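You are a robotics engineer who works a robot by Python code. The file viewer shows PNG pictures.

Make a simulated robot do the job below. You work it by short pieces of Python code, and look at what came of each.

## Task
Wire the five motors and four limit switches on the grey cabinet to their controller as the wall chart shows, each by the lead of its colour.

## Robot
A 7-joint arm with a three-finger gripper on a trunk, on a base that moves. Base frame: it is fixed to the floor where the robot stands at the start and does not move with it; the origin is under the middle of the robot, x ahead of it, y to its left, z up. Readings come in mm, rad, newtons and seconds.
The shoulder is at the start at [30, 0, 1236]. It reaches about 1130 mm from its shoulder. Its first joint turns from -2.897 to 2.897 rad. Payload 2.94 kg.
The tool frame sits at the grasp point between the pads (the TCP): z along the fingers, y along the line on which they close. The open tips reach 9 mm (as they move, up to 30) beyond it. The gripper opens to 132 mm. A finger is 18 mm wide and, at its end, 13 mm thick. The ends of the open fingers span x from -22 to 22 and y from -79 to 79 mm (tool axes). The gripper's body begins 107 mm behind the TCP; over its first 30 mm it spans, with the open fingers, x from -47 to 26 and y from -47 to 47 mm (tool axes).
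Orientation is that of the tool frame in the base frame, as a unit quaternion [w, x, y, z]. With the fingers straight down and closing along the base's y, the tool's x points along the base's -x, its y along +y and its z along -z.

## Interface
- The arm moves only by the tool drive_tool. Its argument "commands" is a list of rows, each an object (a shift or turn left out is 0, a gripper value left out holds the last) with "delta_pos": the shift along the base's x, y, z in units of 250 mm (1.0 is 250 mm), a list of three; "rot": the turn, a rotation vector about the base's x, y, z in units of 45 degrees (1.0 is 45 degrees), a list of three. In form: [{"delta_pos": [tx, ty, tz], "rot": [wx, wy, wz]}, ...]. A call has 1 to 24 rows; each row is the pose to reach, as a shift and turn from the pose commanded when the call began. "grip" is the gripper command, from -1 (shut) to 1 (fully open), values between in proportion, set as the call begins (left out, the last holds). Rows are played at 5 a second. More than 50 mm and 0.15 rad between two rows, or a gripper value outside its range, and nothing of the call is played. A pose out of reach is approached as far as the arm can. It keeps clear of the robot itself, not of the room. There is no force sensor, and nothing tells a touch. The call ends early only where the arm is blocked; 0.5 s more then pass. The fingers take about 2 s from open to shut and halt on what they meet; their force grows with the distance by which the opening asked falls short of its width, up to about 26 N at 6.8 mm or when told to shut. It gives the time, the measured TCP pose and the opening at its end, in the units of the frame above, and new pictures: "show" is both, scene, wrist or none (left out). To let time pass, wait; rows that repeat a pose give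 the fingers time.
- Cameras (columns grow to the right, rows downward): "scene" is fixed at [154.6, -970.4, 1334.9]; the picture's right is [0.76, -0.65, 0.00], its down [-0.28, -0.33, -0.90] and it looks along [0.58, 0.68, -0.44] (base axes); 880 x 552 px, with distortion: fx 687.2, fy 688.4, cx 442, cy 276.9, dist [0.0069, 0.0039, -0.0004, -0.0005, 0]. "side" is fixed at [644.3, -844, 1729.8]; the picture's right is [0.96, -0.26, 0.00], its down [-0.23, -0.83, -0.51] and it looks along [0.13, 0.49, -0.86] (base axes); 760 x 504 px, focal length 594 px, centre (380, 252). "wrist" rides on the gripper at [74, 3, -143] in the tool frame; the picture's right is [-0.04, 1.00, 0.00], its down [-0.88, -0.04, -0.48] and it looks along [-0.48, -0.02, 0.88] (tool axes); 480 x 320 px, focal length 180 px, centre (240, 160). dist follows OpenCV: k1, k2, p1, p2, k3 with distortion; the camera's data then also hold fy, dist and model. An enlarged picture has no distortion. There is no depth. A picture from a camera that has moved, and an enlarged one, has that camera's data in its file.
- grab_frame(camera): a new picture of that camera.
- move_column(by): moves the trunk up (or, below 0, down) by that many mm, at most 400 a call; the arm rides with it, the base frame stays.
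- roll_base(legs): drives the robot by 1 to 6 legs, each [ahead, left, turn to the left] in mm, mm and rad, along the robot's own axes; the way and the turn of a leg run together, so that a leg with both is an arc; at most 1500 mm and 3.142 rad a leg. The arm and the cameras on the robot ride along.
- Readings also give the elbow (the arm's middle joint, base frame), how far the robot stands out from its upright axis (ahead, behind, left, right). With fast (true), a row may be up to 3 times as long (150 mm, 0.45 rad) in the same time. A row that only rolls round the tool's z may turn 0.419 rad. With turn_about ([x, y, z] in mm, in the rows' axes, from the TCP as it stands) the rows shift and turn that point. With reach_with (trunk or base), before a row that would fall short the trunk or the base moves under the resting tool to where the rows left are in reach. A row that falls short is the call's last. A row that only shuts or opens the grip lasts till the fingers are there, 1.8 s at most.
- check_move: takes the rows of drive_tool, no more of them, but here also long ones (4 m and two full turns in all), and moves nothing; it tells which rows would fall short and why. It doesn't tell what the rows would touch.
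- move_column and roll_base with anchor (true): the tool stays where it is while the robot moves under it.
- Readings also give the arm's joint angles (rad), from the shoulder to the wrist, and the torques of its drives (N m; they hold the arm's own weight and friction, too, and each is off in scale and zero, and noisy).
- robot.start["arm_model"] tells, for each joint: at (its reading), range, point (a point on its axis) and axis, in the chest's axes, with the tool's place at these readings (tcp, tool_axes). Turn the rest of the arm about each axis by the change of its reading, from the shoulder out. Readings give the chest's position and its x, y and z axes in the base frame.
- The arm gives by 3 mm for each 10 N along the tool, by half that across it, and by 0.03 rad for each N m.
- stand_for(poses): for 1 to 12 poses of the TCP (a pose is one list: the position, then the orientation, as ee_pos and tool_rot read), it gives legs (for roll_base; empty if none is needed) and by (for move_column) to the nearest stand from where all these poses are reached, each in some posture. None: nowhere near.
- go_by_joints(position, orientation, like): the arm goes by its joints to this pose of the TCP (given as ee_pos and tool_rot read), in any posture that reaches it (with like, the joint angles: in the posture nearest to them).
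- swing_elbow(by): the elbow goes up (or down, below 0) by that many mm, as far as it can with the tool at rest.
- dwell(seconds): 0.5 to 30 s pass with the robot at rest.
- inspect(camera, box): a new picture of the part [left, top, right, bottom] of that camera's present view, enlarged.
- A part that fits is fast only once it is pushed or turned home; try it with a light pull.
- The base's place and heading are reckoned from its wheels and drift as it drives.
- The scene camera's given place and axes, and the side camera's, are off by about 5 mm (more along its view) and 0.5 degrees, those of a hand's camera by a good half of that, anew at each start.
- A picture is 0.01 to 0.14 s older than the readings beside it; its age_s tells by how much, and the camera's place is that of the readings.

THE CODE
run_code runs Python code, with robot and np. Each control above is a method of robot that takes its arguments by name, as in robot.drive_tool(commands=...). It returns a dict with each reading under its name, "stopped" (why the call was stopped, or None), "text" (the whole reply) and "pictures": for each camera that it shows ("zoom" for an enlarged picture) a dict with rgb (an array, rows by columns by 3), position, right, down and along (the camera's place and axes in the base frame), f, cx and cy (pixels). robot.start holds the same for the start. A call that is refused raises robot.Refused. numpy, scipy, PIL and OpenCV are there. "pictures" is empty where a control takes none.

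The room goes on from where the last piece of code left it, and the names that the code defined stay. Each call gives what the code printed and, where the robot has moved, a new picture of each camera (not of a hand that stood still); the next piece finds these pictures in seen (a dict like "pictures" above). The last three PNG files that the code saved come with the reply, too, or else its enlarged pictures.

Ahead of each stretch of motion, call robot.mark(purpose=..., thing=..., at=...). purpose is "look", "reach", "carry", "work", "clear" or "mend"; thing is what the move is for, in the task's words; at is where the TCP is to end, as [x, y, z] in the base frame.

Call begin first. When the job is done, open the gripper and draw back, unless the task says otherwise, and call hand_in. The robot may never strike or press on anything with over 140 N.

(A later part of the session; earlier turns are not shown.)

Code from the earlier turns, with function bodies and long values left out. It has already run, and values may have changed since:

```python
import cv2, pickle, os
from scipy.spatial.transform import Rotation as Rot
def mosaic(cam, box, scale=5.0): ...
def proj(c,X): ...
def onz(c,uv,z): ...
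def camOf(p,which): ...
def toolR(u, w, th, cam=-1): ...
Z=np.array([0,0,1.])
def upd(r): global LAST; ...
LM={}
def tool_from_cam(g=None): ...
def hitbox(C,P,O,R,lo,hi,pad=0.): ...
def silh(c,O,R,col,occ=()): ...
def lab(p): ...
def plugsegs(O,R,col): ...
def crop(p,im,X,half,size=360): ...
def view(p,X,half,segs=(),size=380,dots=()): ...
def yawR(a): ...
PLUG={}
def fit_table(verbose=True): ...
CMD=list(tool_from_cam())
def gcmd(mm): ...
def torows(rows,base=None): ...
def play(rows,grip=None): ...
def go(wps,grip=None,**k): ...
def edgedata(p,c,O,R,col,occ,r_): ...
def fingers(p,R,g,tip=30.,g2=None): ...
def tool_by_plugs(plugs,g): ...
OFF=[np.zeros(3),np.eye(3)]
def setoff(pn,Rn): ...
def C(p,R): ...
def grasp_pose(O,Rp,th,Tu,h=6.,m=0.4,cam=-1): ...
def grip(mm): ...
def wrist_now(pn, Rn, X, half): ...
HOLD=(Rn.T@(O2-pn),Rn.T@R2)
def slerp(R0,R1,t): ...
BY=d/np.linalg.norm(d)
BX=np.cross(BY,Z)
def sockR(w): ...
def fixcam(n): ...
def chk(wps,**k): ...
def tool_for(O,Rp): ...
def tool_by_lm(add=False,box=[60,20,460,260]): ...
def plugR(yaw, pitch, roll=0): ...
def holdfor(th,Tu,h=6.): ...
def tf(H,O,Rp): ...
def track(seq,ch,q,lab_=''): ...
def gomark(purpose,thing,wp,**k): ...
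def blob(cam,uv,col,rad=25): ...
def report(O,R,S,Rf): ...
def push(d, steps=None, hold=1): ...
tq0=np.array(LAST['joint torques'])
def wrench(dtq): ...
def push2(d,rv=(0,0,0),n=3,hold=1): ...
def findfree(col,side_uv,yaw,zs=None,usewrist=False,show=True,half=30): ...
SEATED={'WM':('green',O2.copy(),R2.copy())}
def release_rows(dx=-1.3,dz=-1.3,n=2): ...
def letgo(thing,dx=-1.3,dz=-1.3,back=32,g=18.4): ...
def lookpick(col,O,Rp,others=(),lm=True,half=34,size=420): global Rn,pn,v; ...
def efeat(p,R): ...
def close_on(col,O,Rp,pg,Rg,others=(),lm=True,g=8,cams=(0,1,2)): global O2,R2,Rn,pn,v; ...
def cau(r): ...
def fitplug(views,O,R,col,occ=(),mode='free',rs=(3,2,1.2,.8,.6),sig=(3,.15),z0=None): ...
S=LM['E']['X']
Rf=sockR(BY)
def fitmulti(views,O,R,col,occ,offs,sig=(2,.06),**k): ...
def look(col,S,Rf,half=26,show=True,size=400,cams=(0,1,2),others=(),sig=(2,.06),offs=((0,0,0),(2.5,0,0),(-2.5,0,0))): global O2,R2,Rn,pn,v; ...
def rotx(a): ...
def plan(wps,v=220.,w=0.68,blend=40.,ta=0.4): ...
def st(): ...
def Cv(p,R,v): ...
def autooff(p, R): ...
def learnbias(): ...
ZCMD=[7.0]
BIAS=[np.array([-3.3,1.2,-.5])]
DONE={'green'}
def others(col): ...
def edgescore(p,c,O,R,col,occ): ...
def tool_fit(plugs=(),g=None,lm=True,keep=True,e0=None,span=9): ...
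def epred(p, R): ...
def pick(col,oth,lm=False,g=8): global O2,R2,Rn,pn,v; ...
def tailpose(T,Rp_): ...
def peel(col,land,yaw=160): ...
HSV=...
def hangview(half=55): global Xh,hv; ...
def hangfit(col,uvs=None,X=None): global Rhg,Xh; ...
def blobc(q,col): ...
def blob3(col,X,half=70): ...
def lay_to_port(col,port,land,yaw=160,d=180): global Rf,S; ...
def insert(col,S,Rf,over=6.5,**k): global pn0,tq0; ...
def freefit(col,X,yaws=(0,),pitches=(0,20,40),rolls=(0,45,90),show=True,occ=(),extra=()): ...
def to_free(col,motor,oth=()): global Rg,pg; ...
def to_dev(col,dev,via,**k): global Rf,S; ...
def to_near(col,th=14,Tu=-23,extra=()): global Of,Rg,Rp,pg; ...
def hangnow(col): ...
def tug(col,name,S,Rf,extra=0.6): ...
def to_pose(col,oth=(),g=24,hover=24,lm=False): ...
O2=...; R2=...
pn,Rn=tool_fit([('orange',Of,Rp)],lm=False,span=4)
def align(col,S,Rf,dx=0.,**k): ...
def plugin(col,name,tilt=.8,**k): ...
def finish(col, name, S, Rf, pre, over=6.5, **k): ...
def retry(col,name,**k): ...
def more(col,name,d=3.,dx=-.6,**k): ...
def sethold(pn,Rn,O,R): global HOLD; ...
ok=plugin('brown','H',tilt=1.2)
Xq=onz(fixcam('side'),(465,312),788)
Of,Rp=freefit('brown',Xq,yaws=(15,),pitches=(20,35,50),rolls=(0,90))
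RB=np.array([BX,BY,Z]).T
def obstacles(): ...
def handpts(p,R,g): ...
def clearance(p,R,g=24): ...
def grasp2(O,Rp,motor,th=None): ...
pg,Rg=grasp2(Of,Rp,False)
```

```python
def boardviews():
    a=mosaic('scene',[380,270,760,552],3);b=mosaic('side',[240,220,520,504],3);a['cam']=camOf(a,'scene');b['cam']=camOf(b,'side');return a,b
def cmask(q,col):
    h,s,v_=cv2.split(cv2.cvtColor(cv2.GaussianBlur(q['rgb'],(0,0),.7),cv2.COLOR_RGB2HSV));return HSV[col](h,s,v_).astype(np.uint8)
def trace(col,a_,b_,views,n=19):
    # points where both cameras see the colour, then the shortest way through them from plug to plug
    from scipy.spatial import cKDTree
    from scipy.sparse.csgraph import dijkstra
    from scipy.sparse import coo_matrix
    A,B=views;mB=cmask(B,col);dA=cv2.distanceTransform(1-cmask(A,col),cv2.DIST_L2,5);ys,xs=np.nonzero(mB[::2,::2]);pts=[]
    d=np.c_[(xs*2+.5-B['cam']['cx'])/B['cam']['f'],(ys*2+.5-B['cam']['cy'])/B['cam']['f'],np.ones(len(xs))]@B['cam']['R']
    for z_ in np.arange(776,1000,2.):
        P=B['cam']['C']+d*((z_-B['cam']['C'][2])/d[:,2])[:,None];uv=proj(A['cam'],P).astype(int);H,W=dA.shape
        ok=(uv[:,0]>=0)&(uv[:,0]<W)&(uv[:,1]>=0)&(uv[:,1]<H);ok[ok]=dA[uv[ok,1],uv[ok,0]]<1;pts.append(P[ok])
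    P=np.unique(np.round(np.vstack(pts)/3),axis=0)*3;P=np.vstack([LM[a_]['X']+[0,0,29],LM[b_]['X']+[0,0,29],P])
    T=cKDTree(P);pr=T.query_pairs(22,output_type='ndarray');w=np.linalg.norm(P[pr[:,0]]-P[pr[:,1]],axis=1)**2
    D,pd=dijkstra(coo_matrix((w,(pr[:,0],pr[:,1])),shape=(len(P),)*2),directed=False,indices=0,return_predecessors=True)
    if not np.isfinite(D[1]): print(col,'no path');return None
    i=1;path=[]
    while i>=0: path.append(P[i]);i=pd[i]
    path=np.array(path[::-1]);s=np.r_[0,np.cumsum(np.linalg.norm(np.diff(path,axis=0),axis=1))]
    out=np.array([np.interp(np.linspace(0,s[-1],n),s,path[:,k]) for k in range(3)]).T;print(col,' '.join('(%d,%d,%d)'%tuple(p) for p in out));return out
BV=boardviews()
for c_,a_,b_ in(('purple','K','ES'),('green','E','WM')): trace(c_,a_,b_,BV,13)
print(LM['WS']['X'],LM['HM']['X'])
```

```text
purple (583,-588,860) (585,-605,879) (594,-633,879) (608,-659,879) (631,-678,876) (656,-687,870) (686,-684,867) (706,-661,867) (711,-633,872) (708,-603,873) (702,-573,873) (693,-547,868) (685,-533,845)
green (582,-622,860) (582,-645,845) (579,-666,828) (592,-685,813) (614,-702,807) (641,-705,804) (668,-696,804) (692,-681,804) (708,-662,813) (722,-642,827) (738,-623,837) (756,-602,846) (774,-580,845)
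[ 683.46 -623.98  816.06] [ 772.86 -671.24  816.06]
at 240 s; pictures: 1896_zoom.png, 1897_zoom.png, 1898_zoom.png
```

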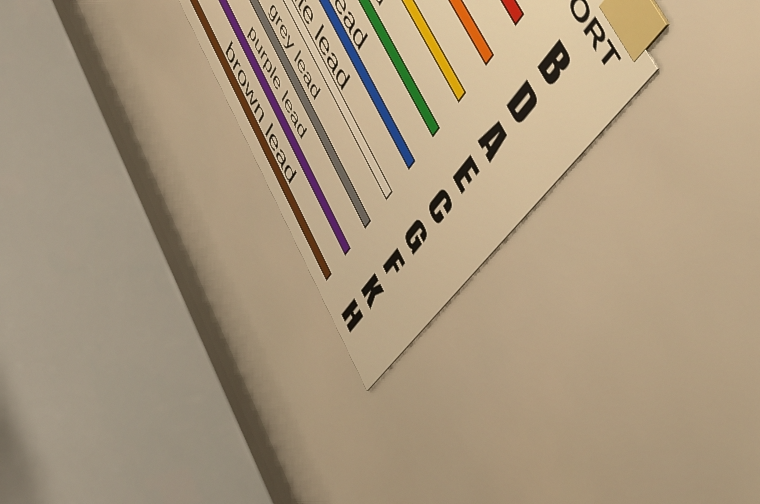

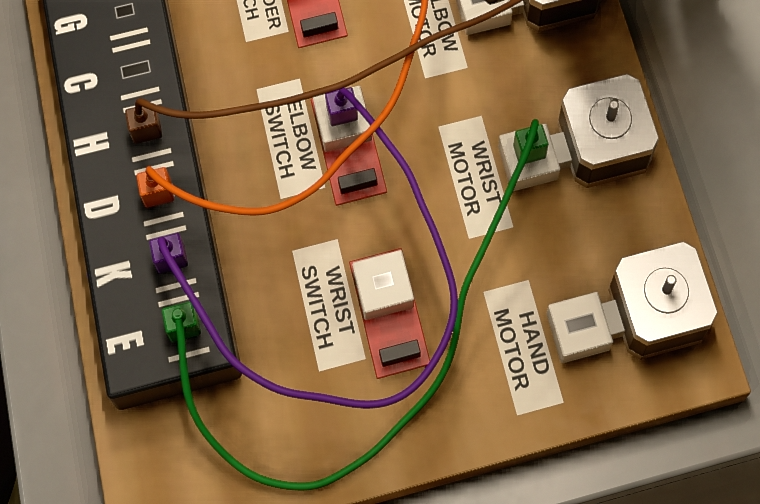

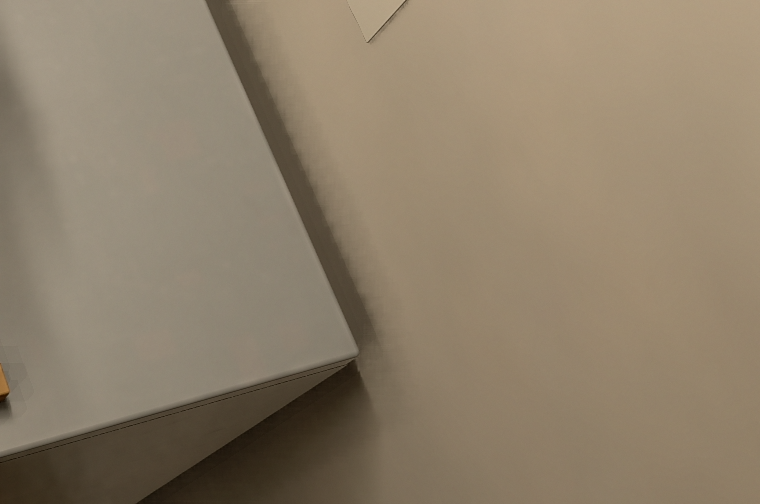

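```python
def to_dev(col,dev,via,side=0.,**k):
    global S,Rf
    S=LM[dev]['X'];Rf=sockR(BY);R0_=R2.copy();t0=O2-29*R2[:,0]
    wp=[Cv(*tailpose(t0+[-1,0,40],R0_),80)]
    OFF[0]=BIAS[0]+epred(*tool_for(S,Rf));OFF[1]=np.eye(3)
    wp+=[C(*tailpose(p,slerp(R0_,Rf,f))) for p,f in via]
    dx=-2.5 if dev[1]=='M' else 0
    wp+=[Cv(*tool_for(S+[dx+side,-3,62],Rf),100)]+([Cv(*tool_for(S+[dx+side,-1,36],Rf),60)] if side else [])+[Cv(*tool_for(S+[dx,0,30 if dev[1]=='M' else 25],Rf),55)]
    gomark('carry',col+' lead',wp,v=160,blend=30 if not side else 18)
    look(col,S,Rf,half=36,sig=(3,.08),offs=((0,0,0),(2,0,-1),(-2,0,1)),**k)
if pick('brown',[]): to_dev('brown','WS',[((860,-490,950),.1),((770,-560,1050),.45),((675,-645,1030),.8),((665,-640,950),1.)],side=-14)
```

```text
off [-5.17 -1.24 -3.22] [-0.06 -0.22 -0.08]
t 241.2  g 23.7 q [ 0.15  0.39  1.1   0.8   0.34  0.6  -0.87]
plugs 1 140/143 lm 0 shift [-1.3  -1.25 -2.89] pred [-0.19 -0.49 -2.59] rot [-0.01  0.02  0.  ]
err (u,v,z) [-0.44  1.21  1.67]
off [-5.31  0.03 -1.54] [-0.05 -0.3  -0.12]
width 15.2
plugs 0 0/0 lm 0 shift [-1.3  -1.25 -2.89] pred [-1.3  -1.25 -2.89] rot [0. 0. 0.]
plug moved [-2.02  1.49 -1.14] [-0.14 -0.55 -0.18] {'inl': [52], 'n': [60]}
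tip in plug frame [-9.69  0.03  0.84]
off [-6.91  0.93 -2.74] [ 0.   -0.23 -0.14]
t 249.1  g 15.2 q [ 0.02  0.06  1.22  1.23 -0.99  0.94 -0.83]
plugs 0 0/0 lm 3 shift [ 0.05  0.94 -1.06] pred [ 0.63  1.65 -1.61] rot [0.   0.02 0.07]
in-hand change [-0.09 -0.53  0.04] [-1.13 -1.6  -0.97] {'inl': [76, 45, 81], 'n': [113, 71, 95]} tip [-9.58  0.42  1.07]
nose tip off [-1.1   0.68 16.43] front face [-1.26  0.43 24.42] rot [ 1.78 -1.15  1.1 ]
at 249 s; pictures: scene, wrist, side, a.png
```

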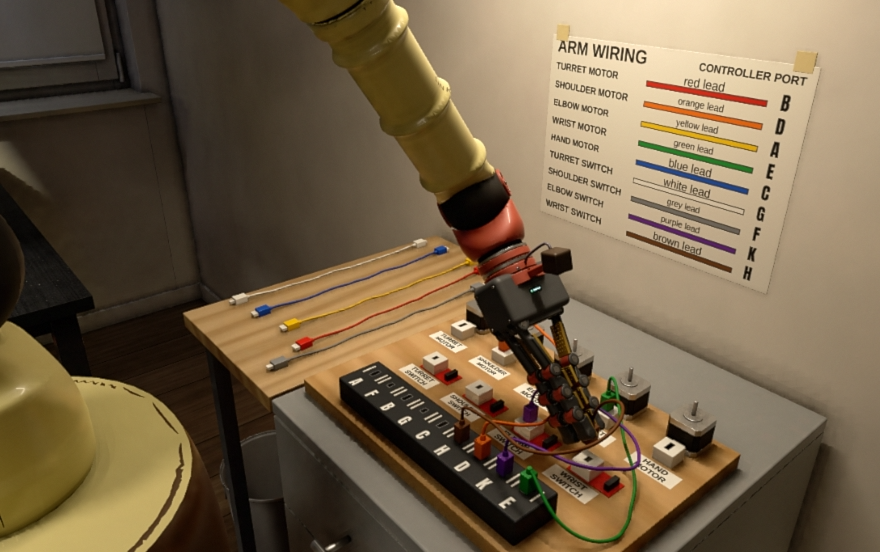

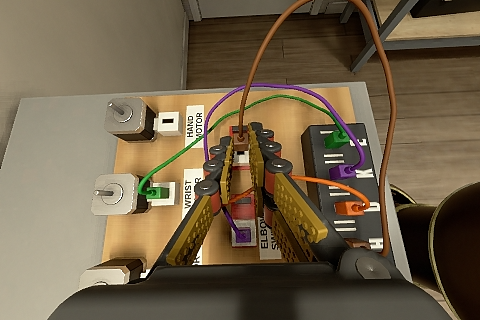

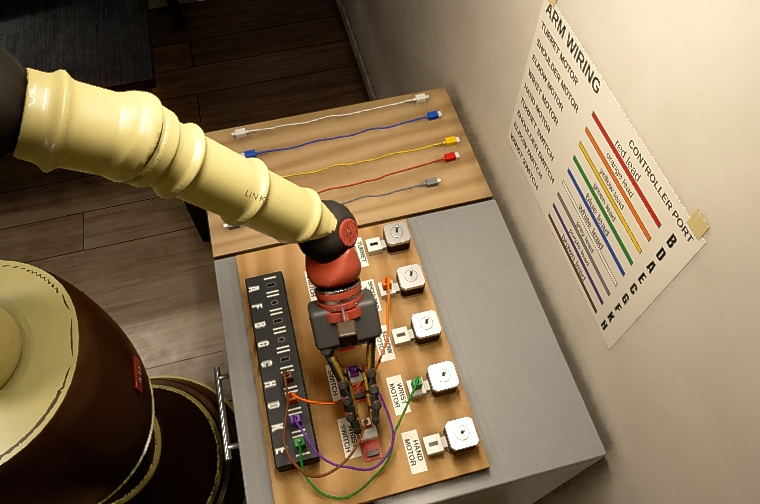

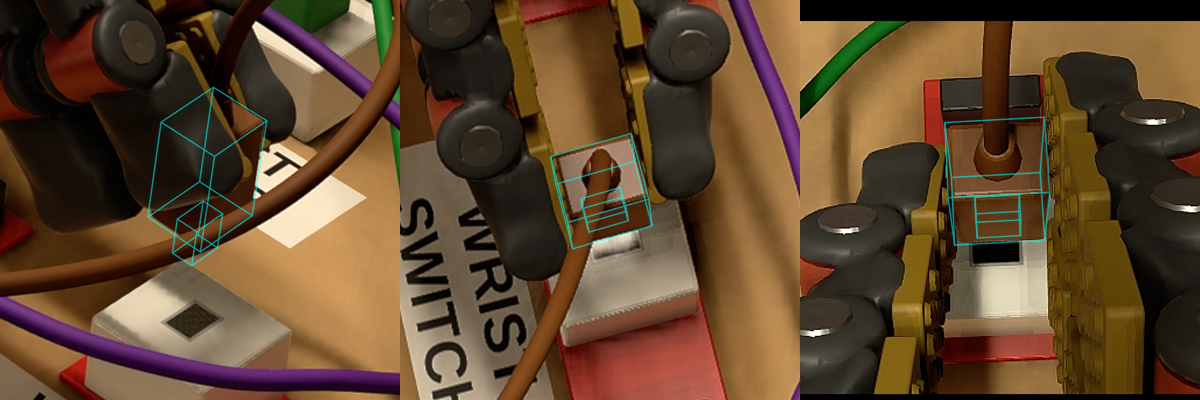

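```python
def refit_seated(views,names=None):
    for n in names or list(SEATED):
        col,O,R=SEATED[n];S_=LM[n]['X'];R=sockR(BY)
        O,R,info=fitplug(views,S_,R,col,[(S_,RB,(-13,-13,-18),(13,13,-.4))],rs=(1.5,1,.7),sig=(.6,.03))
        print(n,col,O-S_,Rot.from_matrix(R@sockR(BY).T).as_rotvec()*57.3,info);SEATED[n]=(col,O,R)
refit_seated(BV)
def marks(k=5):
    p=tool_from_cam()[0];return [SEATED[n] for n in sorted(SEATED,key=lambda n:np.linalg.norm(LM[n]['X']-p-[0,-60,0]))[:k]]
look('brown',S,Rf,half=24,others=marks(),offs=((0,0,0),(2,0,-1),(-2,0,1),(1.5,0,1)))
print('theta',np.degrees(np.arcsin(Rn[:,2]@R2[:,0])))
```

```text
WM green [-0.27 -0.04  0.45] [-1.59  1.12  0.4 ] {'inl': [90, 133], 'n': [136, 143]}
E green [-0.03 -0.29  0.5 ] [ 0.15 -0.55  0.48] {'inl': [95, 107], 'n': [136, 144]}
K purple [-0.11 -0.15  0.24] [0.1  0.4  0.12] {'inl': [97, 106], 'n': [135, 144]}
ES purple [ 0.53  0.07 -0.18] [ 0.73 -0.13  1.38] {'inl': [109, 75], 'n': [136, 144]}
D orange [-0.33 -0.08  0.04] [ 0.   -0.03 -1.07] {'inl': [135, 135], 'n': [135, 143]}
SM orange [-0.26 -0.12  0.42] [ 0.22 -1.63  0.26] {'inl': [129, 85], 'n': [136, 143]}
H brown [-0.23 -0.08  0.2 ] [0.08 0.05 0.14] {'inl': [76, 40], 'n': [136, 144]}
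plugs 5 558/762 lm 3 shift [ 0.54  0.76 -0.74] pred [ 0.63  1.65 -1.61] rot [ 0.11  0.22 -0.01]
in-hand change [ 0.05 -0.1   0.06] [-0.39 -1.04 -0.05] {'inl': [76, 60, 89], 'n': [114, 70, 95]} tip [-9.73  0.16  0.96]
nose tip off [-1.34  0.53 16.56] front face [-1.34  0.34 24.56] rot [ 1.35 -0.02  0.28]
theta 46.36879598056795
at 249 s; pictures: a.png
```

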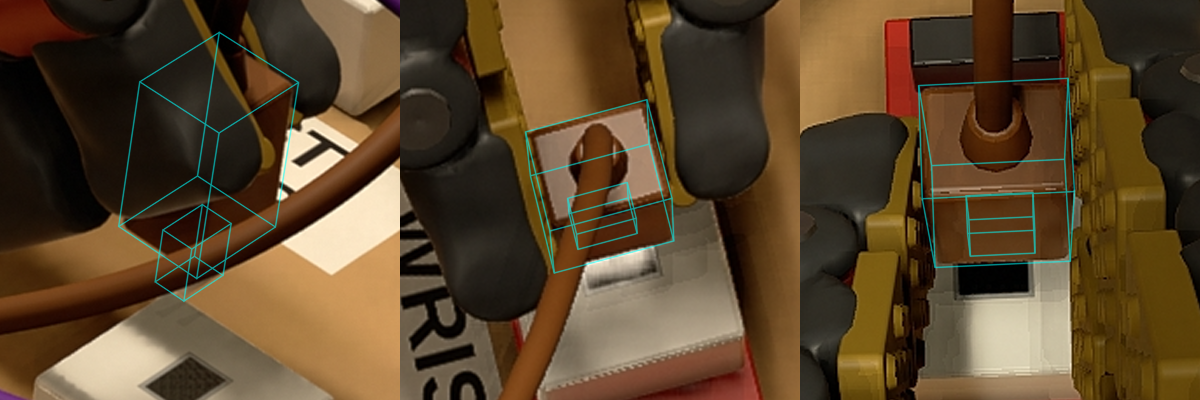

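```python
print(plugin('brown','WS',tilt=2.0,others=marks()))
```

```text
off [-4.03  2.93 -2.39] [ 0.31  0.05 -0.1 ]
t 250.2  g 15.2 q [ 0.03  0.08  1.22  1.22 -0.99  0.92 -0.82]
plugs 5 579/764 lm 3 shift [ 1.55  1.86 -2.05] pred [ 0.54  0.77 -0.74] rot [0.06 0.11 0.02]
in-hand change [ 0.11 -0.03 -0.08] [0.32 0.5  0.08] {'inl': [86, 53, 87], 'n': [113, 69, 94]} tip [-9.84  0.22  0.95]
nose tip off [-0.41 -0.17  4.  ] front face [-0.36 -0.39 12.  ] rot [-0.41  0.41 -0.41]
plugs 5 566/772 lm 3 shift [-0.32  2.38 -0.92] pred [ 0.54  0.78 -0.75] rot [ 0.12  0.2  -0.05]
in-hand change [-0.14 -0.03  0.05] [ 0.27 -0.07  0.06] {'inl': [75, 55, 86], 'n': [93, 71, 94]} tip [-9.7   0.26  0.91]
nose tip off [ 0.78 -0.06 -1.37] front face [ 0.82 -0.25  6.63] rot [ 1.37  0.31 -0.64]
force [-2.12  0.89  5.66]
plugs 5 569/774 lm 3 shift [ 0.97  1.59 -1.45] pred [-0.14  2.05 -0.89] rot [ 0.08  0.21 -0.12]
in-hand change [-0.04 -0.01  0.05] [-0.11 -0.04  0.06] {'inl': [75, 58, 82], 'n': [85, 68, 93]} tip [-9.8   0.23  0.91]
nose tip off [ 0.23  0.07 -5.56] front face [ 0.3  -0.13  2.44] rot [ 1.46  0.51 -0.59]
force [-9.01  0.67 23.44] hand moved [ 0.87  0.31 -9.66]
False
at 252 s; pictures: scene, wrist, side, a.png
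```

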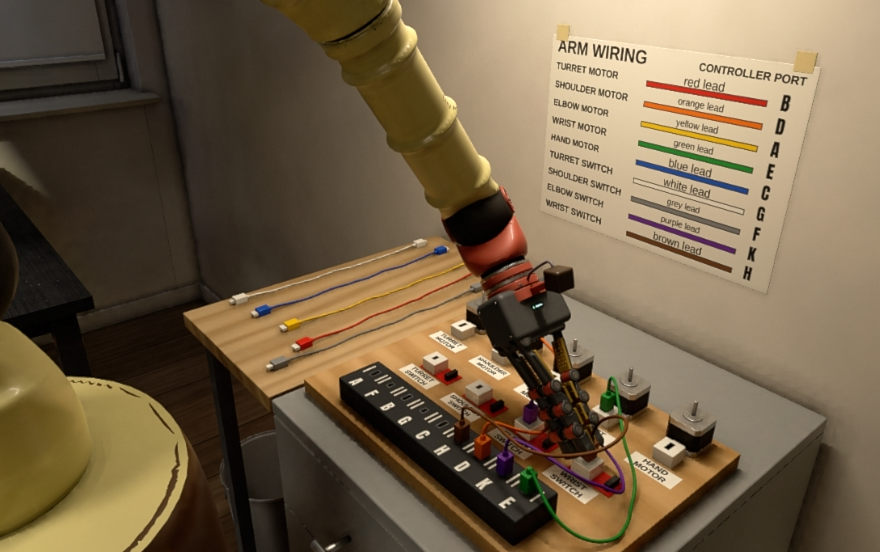

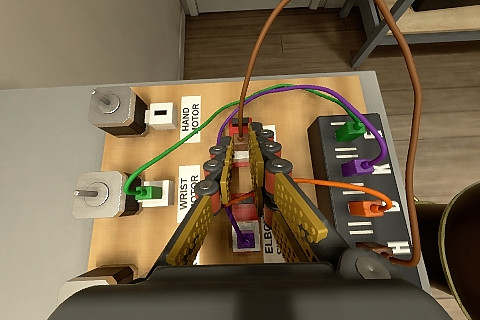

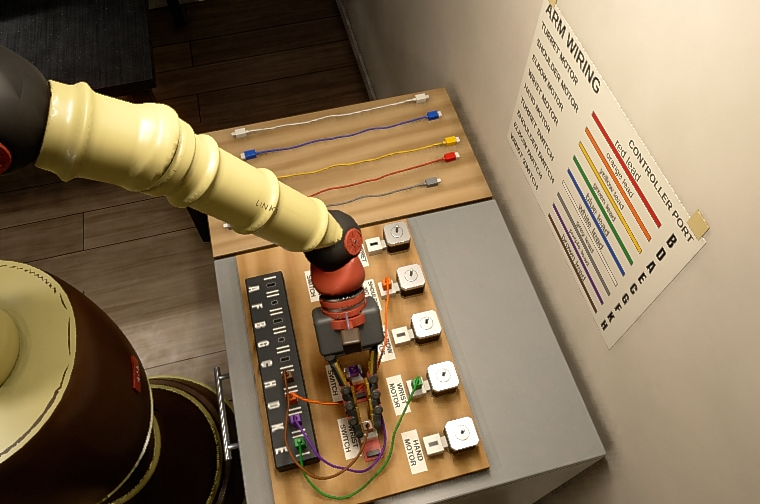

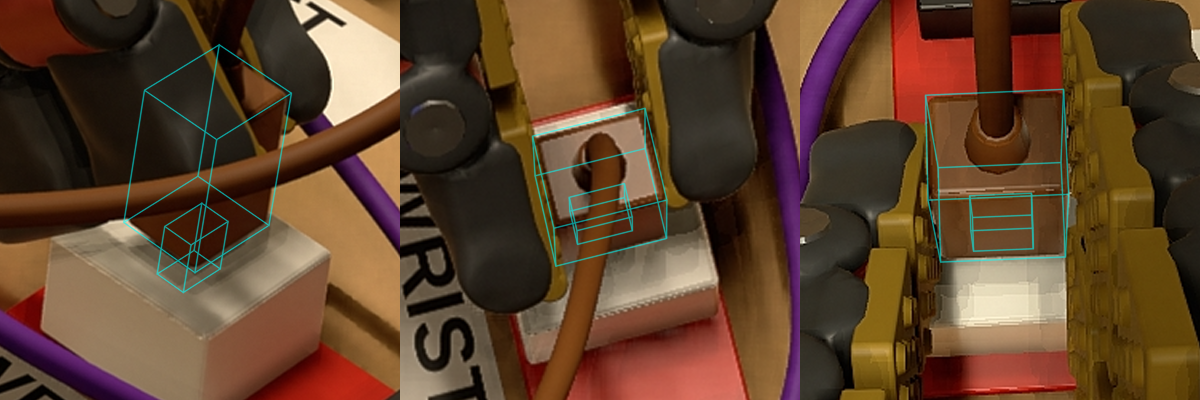

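```python
def regrip(col,name,up=5.,dx=0.,**k):
    global HOLD,tq0
    robot.mark(purpose='mend',thing=col+' lead',at=[float(a) for a in pn+[0,0,up]])
    p0,R0=CMD;s=ZCMD[0]-1;Ow,Rw=O2.copy(),R2.copy();l=np.array([-(O2-S)[0],0,0])
    play([(p0+[0,0,s*.6],R0),(p0+l+[0,0,s],R0)]);p1=CMD[0].copy()
    play([(p1,R0),(p1+BX*dx,R0),(p1+BX*dx,R0),(p1+BX*dx+[0,0,up*.6],R0),(p1+BX*dx+[0,0,up+1],R0)],grip=18.5)
    play([(p1+[0,0,up+1],R0)]*2,grip=8);grip(8);st()
    p,R=tool_fit(k.get('others',()));sethold(p,R,Ow,Rw)
    look(col,S,Rf,show=False,**k);sethold(pn,Rn,O2,R2);tq0=np.array(LAST['joint torques'])
    h=(O2-S)[2];robot.mark(purpose='work',thing=col+' lead',at=[float(a) for a in pn-[0,0,h]]);pz=pn[2]
    push2([0,-.4,-(h+6.5)],(.5,0,0),n=3,hold=1)
    look(col,S,Rf,offs=[(0,0,0)],**k);print('force',wrench(np.array(LAST['joint torques'])-tq0));ZCMD[0]=h+6.5+pn[2]-pz
    return (O2-S)[2]<.3 and tug(col,name,S,Rf,0.5)
print(regrip('brown','WS',others=marks()))
```

```text
t 256.5  g 15.2 q [ 0.03  0.09  1.22  1.22 -0.99  0.9  -0.82]
plugs 5 574/767 lm 3 shift [ 0.33  1.95 -1.18] pred [-0.07  1.93 -0.87] rot [ 0.1   0.16 -0.14]
plugs 5 580/767 lm 3 shift [ 0.32  1.96 -1.18] pred [-0.07  1.93 -0.87] rot [ 0.1   0.16 -0.13]
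in-hand change [ 0.04  0.49 -0.09] [-1.93  0.18 -1.5 ] {'inl': [63, 47, 67], 'n': [78, 57, 76]} tip [-14.77   0.14  -0.19]
nose tip off [-0.05 -0.03 -5.59] front face [-0.24 -0.2   2.41] rot [ 1.23 -1.41  1.56]
plugs 5 581/774 lm 3 shift [ 0.24  0.8  -1.79] pred [-0.1   1.99 -0.88] rot [ 0.05  0.15 -0.14]
in-hand change [-0.08  0.2   0.02] [-0.63  0.09 -0.77] {'inl': [60, 48, 66], 'n': [79, 63, 72]} tip [-14.69   0.01  -0.24]
nose tip off [ 0.18 -0.01 -8.01] front face [ 0.02 -0.15 -0.01] rot [ 0.99 -1.13  0.84]
force [-3.68  0.25 13.5 ]
plugs 0 0/0 lm 3 shift [ 0.65  0.98 -1.06] pred [-0.12  2.02 -0.88] rot [-0.    0.01  0.05]
in-hand change [-0.32  0.19  0.08] [-0.59  0.07 -0.06] {'inl': [70, 41, 79], 'n': [81, 52, 88]} tip [-14.44   0.2   -0.29]
nose tip off [ 0.11  0.02 -8.19] front face [ 0.09 -0.07 -0.19] rot [ 0.64 -0.17  0.72]
pull [-2.4  -0.82 -0.02]
True
at 258 s; pictures: scene, wrist, side, a.png
```

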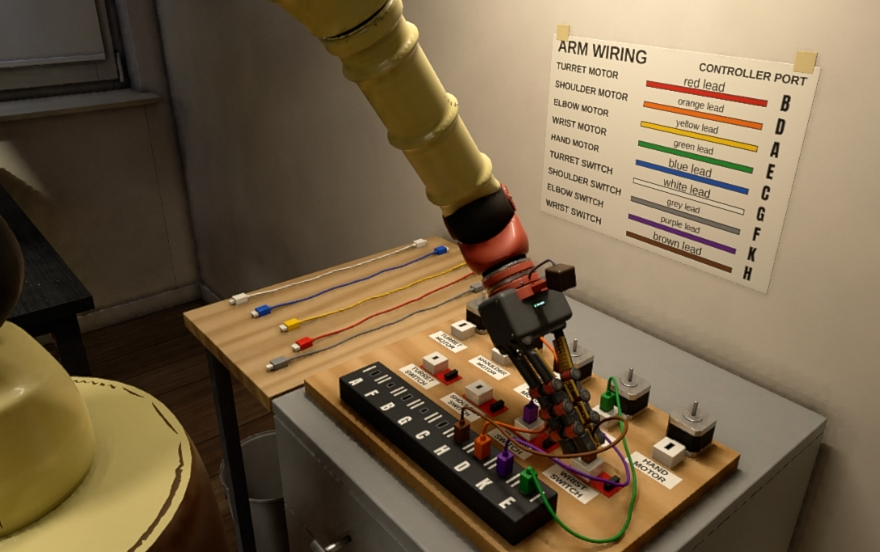

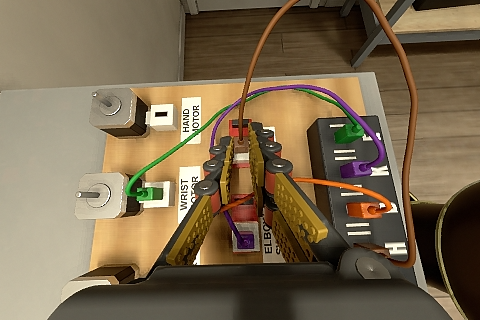

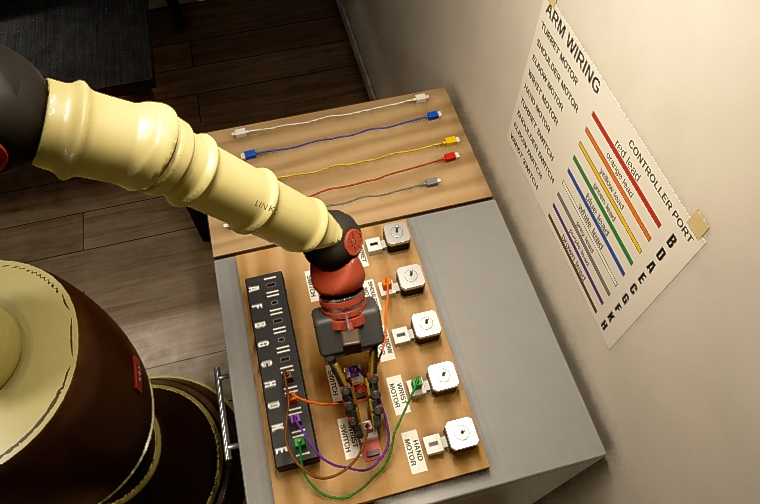

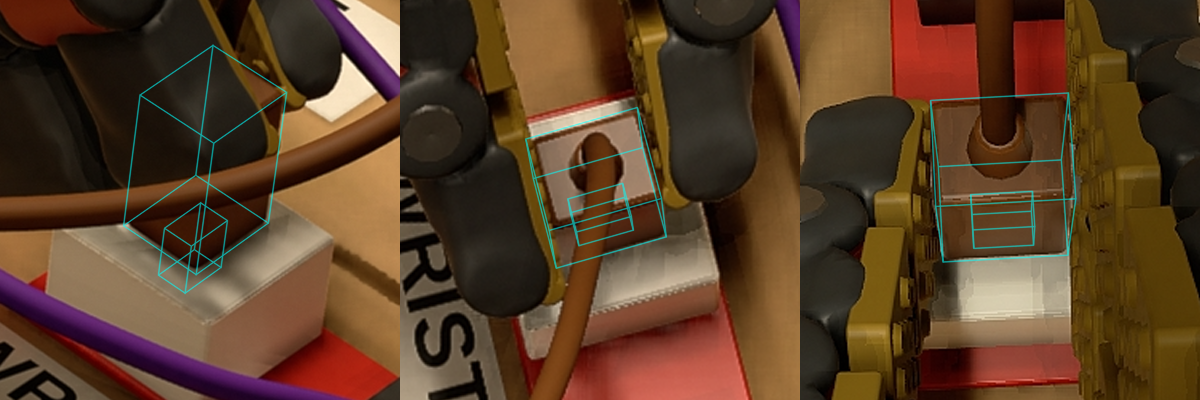

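```python
DONE.add('brown')
def grasp2(O,Rp,motor,th=None):
    u,w=Rp[:,0],Rp[:,2];pt=np.degrees(np.arcsin(-u[2]));th=th or min(45 if motor else 50,34+.7*max(pt,0))
    while True:
        Tu=-11.8-(th-34)/11*(3.7 if motor else 1.6)
        R=toolR(u,w,th);Tw=12.5+(Tu+3.2)*np.tan(np.radians(th));Tw=max(Tw,2 if motor else 0.5) if pt>5 else -9
        while min((O+Tu*u+Tw*w+R@np.array(c))[2] for c in((22,7.5,0),(22,14,-1),(9,-7.5,0),(9,-14,-1)))<774.4: Tw+=.05
        p=O+Tu*u+Tw*w-R[:,2]*30;cl=clearance(p,R)
        if cl>4 or th<36: break
        th-=2
    print('pitch',round(pt),'theta',round(th),'T',round(Tu,1),round(Tw,1),'clearance',round(cl,1));return p,R
def letgo(thing,dx=-1.3,dz=0.,back=32,g=18.4):
    p0,R0=CMD;p1=p0+BX*dx+[0,0,dz];zt=R0[:,2]
    rows=[(p0+[0,0,dz],R0),(p0+BX*dx*.5+[0,0,dz],R0),(p1,R0),(p1,R0),(p1-zt*3,R0),(p1-zt*10,R0),(p1-zt*21+[0,0,2],R0)]
    d=21
    while d<back-1:
        d=min(d+16,back);rows.append((p1-zt*d+[0,0,d*.18],R0))
    robot.mark(purpose='clear',thing=thing,at=[float(a) for a in rows[-1][0]])
    return play(rows,grip=g)
letgo('brown lead',dx=0,dz=-.5,back=68,g=19.5);to_near('blue',th=15.5)
```

```text
t 266.2  g 22.2 q [-0.64  0.5   0.77  1.08  0.19  1.02 -2.62]
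plugs 5 745/879 lm 0 shift [ 3.39  3.33 -2.17] pred [ 2.81  3.53 -2.33] rot [0.04 0.05 0.06]
err (u,v,z) [ 1.98  1.11 -0.05]
at 266 s; pictures: scene, wrist, side, a.png
```

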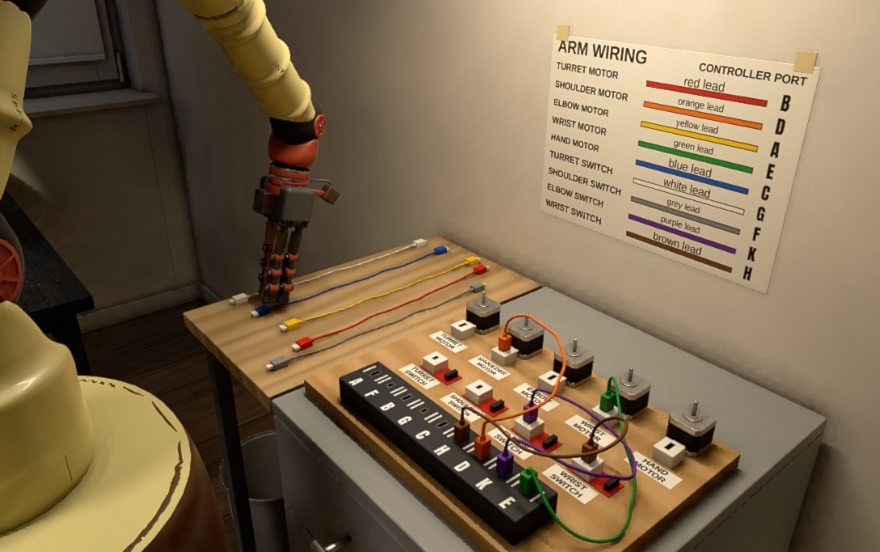

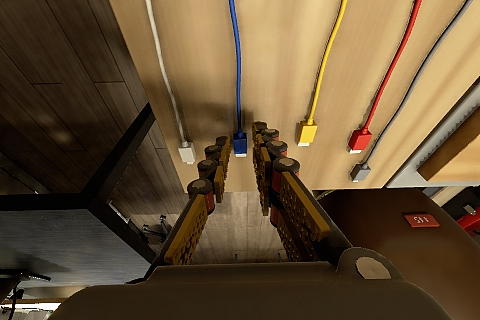

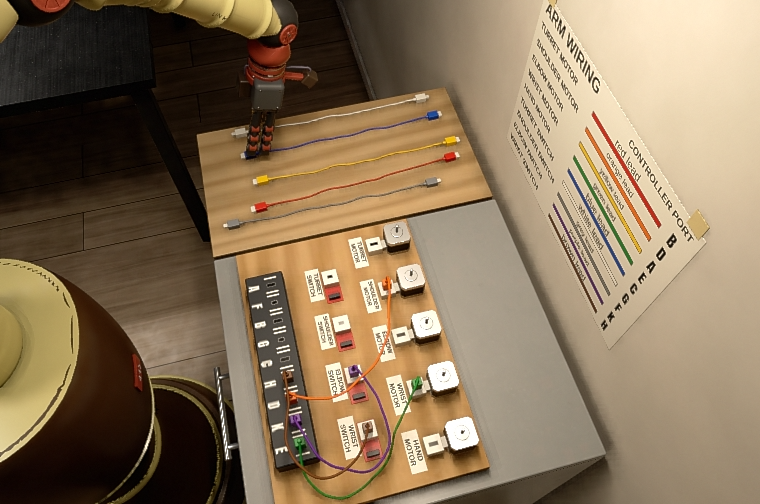

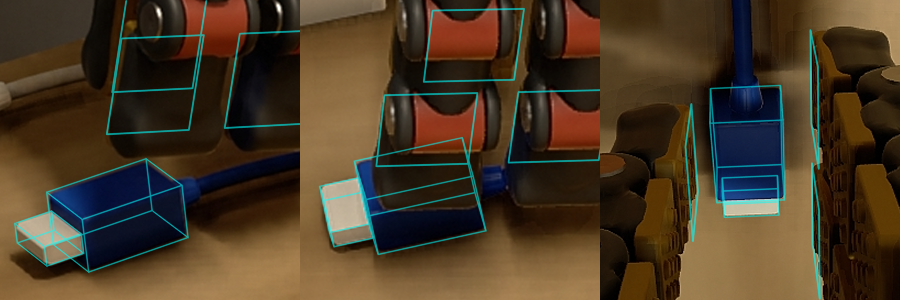

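```python
def peel(col,land,yaw=160):
    Ofar,Rfar=PLUG[col,1];tf_=Ofar-29*Rfar[:,0];t0=O2-29*R2[:,0];y0=np.degrees(np.arctan2(R2[1,0],R2[0,0]))%360
    L=np.linalg.norm(tf_-t0);d=(t0-tf_)/L;wp=[Cv(*tailpose(t0+[2,0,25],R2),90)]
    for a,r,pt in((25,L-10,8),(50,L-14,20),(70,L-16,32)):
        wp.append(C(*tailpose(tf_+r*(np.cos(np.radians(a))*d+np.sin(np.radians(a))*Z),plugR(y0-a/72*8,pt))))
    xh=min(tf_[0]-12,955)
    wp+=[Cv(*tailpose([xh-12,tf_[1]+3,780+L-8],plugR(y0-10,44)),170),Cv(*tailpose([xh,tf_[1]+4,1195],plugR(y0-10,47)),100)]
    gomark('carry',col+' lead',wp,v=210,blend=35)
    OFF[0]=BIAS[0]+[2,0,-2.5]
    gomark('carry',col+' lead',[C(*tailpose([land[0],land[1],1185],plugR(yaw,45)))],v=220,ta=1.1,blend=1)
if pick('blue',others('blue')): peel('blue',(960,-412),yaw=168)
```

```text
off [-2.39  3.59 -2.87] [-0.26  0.37 -0.  ]
t 267.5  g 22.2 q [-0.65  0.52  0.78  1.07  0.2   0.98 -2.62]
plugs 5 714/872 lm 0 shift [ 3.51  2.81 -2.28] pred [ 3.39  3.33 -2.17] rot [-0.04  0.11  0.03]
err (u,v,z) [-1.36  0.82  1.61]
off [-1.03  2.77 -1.26] [-0.22  0.36  0.01]
width 15.3
plugs 4 561/693 lm 0 shift [ 3.58  2.08 -2.3 ] pred [ 3.51  2.81 -2.28] rot [0.1  0.05 0.06]
plug moved [0.44 0.54 0.  ] [0.22 0.58 0.68] {'inl': [134], 'n': [148]}
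tip in plug frame [-23.19   0.21   0.46]
off [-1.35  2.26 -0.41] [-0.11  0.23  0.12]
t 273.8  g 15.3 q [-0.59  0.65  0.3   0.61 -0.39  1.19 -2.31]
t 277.3  g 15.3 q [-0.05  0.22  0.49  1.07 -0.16  0.87 -2.8 ]
at 277 s; pictures: scene, wrist, side, a.png
```

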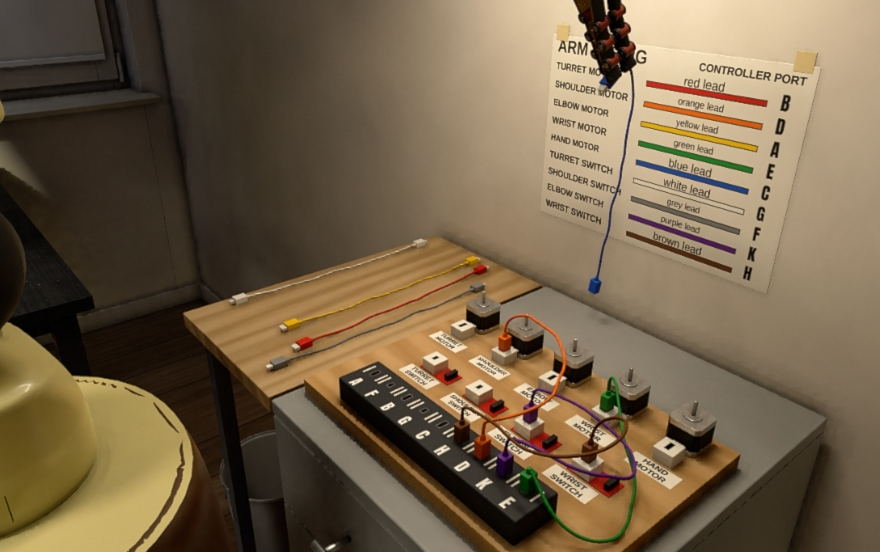

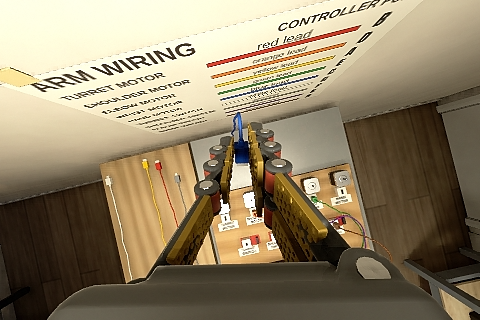

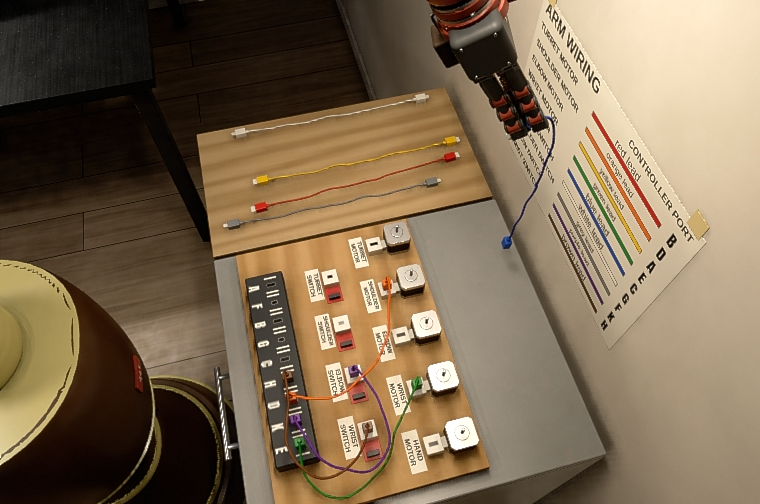

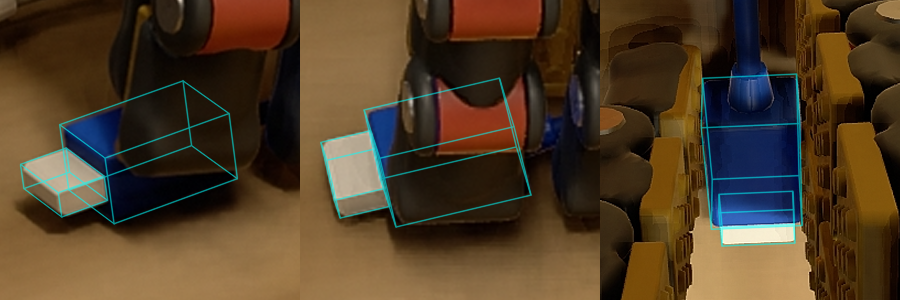

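```python
hangnow('blue')
```

```text
blob [1000.52 -408.13  838.44] 0.0
score 0.79 front [ 999.98 -407.87  827.36] u [-0.05  0.03 -1.  ] flat-face azimuth [(0.79, 171), (0.79, 171), (0.79, 171), (0.79, 171), (0.79, 171)]
offset from held tail [  44.55    5.74 -359.56]
at 281 s; pictures: a.png
```

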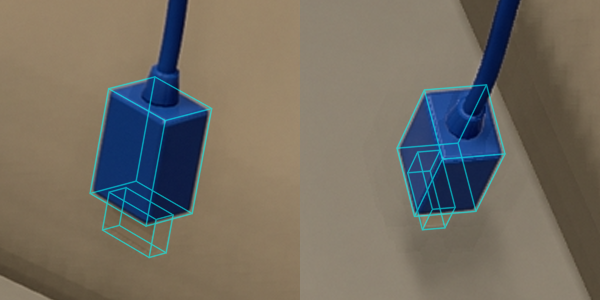

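```python
lay_to_port('blue','C',(1000,-418),yaw=168,d=181)
```

```text
t 287.4  g 15.2 q [-0.46  0.17  1.33  1.22 -1.02  1.5  -0.37]
plugs 0 0/0 lm 11 shift [ 0.58  3.92 -2.35] pred [-0.29  3.37 -3.21] rot [-0.05  0.09 -0.14]
in-hand change [ 0.36 -0.26  0.29] [ 0.28 -1.99 -0.24] {'inl': [123, 89, 124], 'n': [146, 120, 144]} tip [-23.54   0.19   0.99]
nose tip off [-2.22  1.12 16.42] front face [-2.23  0.8  24.42] rot [ 2.27 -0.09 -0.49]
at 288 s; pictures: scene, wrist, side, a.png
```

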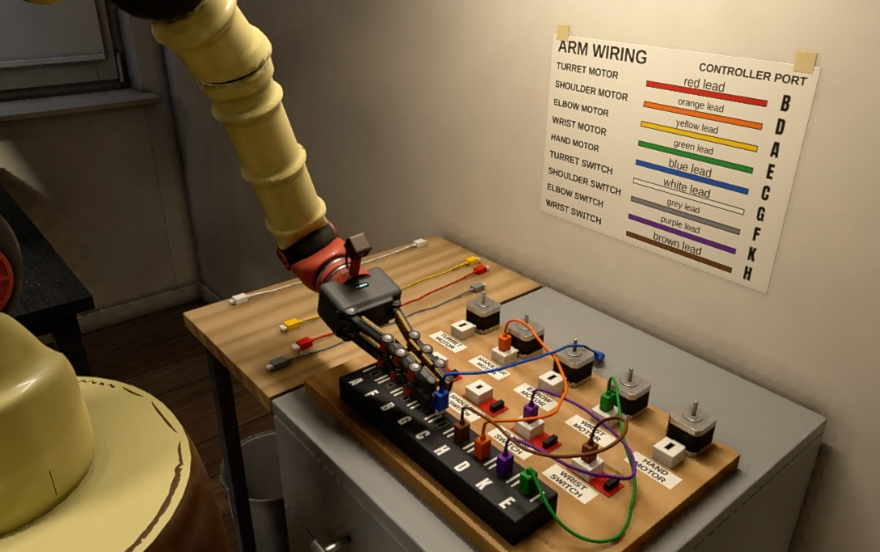

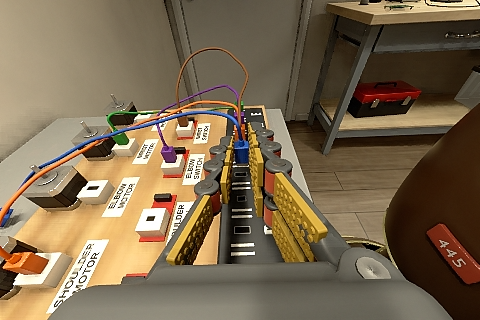

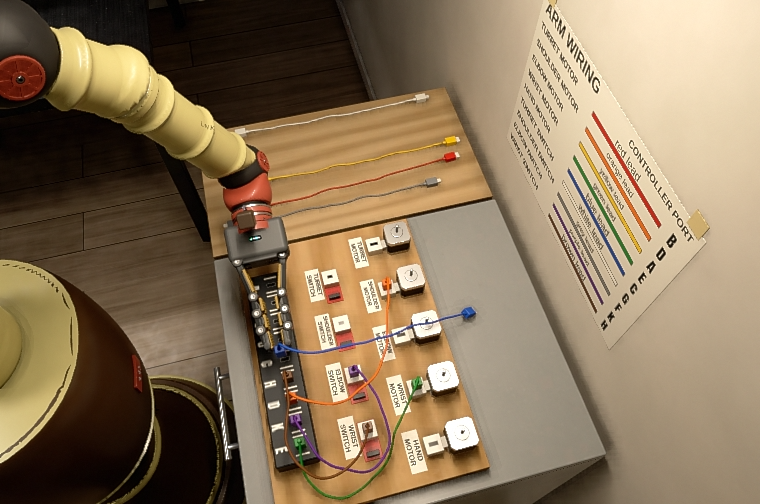

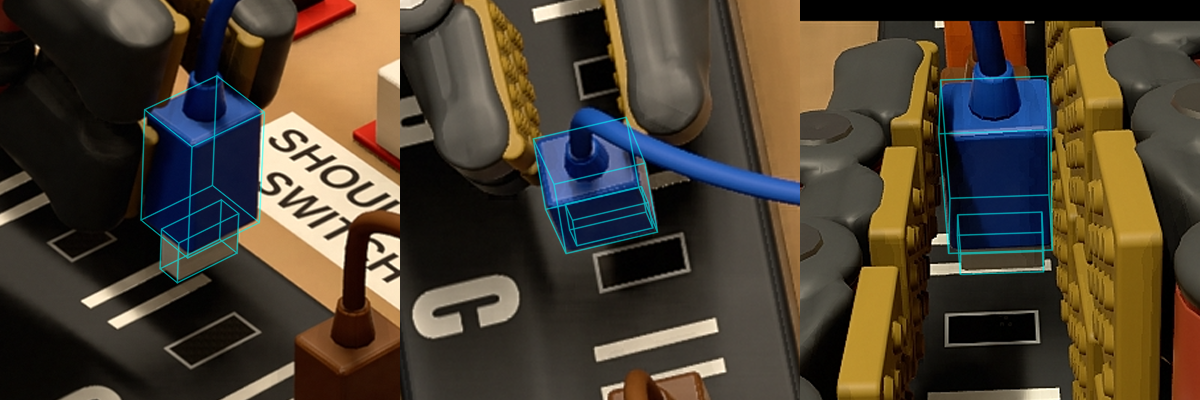

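```python
ok=plugin('blue','C',tilt=1.2);print(ok)
Xq=blob3('blue',onz(fixcam('side'),(469,313),788),20);Of,Rp=freefit('blue',Xq,yaws=(12,),pitches=(20,35,50),rolls=(0,90))
```

```text
off [-5.71  4.81 -2.73] [ 0.29  0.19 -0.21]
t 289.1  g 15.2 q [-0.46  0.23  1.34  1.18 -1.04  1.5  -0.35]
plugs 0 0/0 lm 12 shift [ 0.47  2.95 -2.86] pred [ 0.39  3.76 -2.56] rot [-0.01  0.19 -0.1 ]
in-hand change [-0.03  0.16 -0.29] [0.59 1.1  0.15] {'inl': [132, 85, 145], 'n': [147, 122, 151]} tip [-23.53   0.11   0.83]
nose tip off [ 2.   -0.77  1.96] front face [ 2.01 -0.74  9.96] rot [-1.41  0.09 -0.37]
plugs 0 0/0 lm 13 shift [ 0.45  3.57 -2.47] pred [ 0.44  3.17 -2.78] rot [-0.03  0.23 -0.15]
in-hand change [-0.05  0.25 -0.06] [-0.84  0.01  0.74] {'inl': [106, 86, 60], 'n': [119, 122, 93]} tip [-23.48   0.1    0.88]
nose tip off [-1.29 -0.25 -1.24] front face [-1.21 -0.17  6.75] rot [-0.55  0.61  0.95]
force [ 0.87 -2.33  5.36]
plugs 0 0/0 lm 13 shift [ 0.45  3.57 -2.47] pred [ 0.44  3.17 -2.78] rot [-0.03  0.23 -0.15]
in-hand change [-0.05  0.24 -0.05] [-0.81 -0.02  0.73] {'inl': [103, 87, 63], 'n': [119, 122, 92]} tip [-23.48   0.1    0.89]
nose tip off [-1.28 -0.24 -1.24] front face [-1.2  -0.16  6.76] rot [-0.52  0.59  0.93]
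NOT ENTERED
False
blob [ 901.75 -473.6   784.95] 0.3
0.72 [ 911.39 -470.1   780.52] [19.31 24.84  0.43] {'inl': [93, 143], 'n': [143, 183]}
0.7 [ 911.38 -470.1   780.54] [19.3  24.83  0.55] {'inl': [84, 145], 'n': [143, 183]}
0.58 [ 909.71 -469.07  779.27] [20.83 31.82 92.39] {'inl': [101, 78], 'n': [146, 162]}
lowest corner 775.1
at 290 s; pictures: scene, wrist, side, a.png, b.png
```

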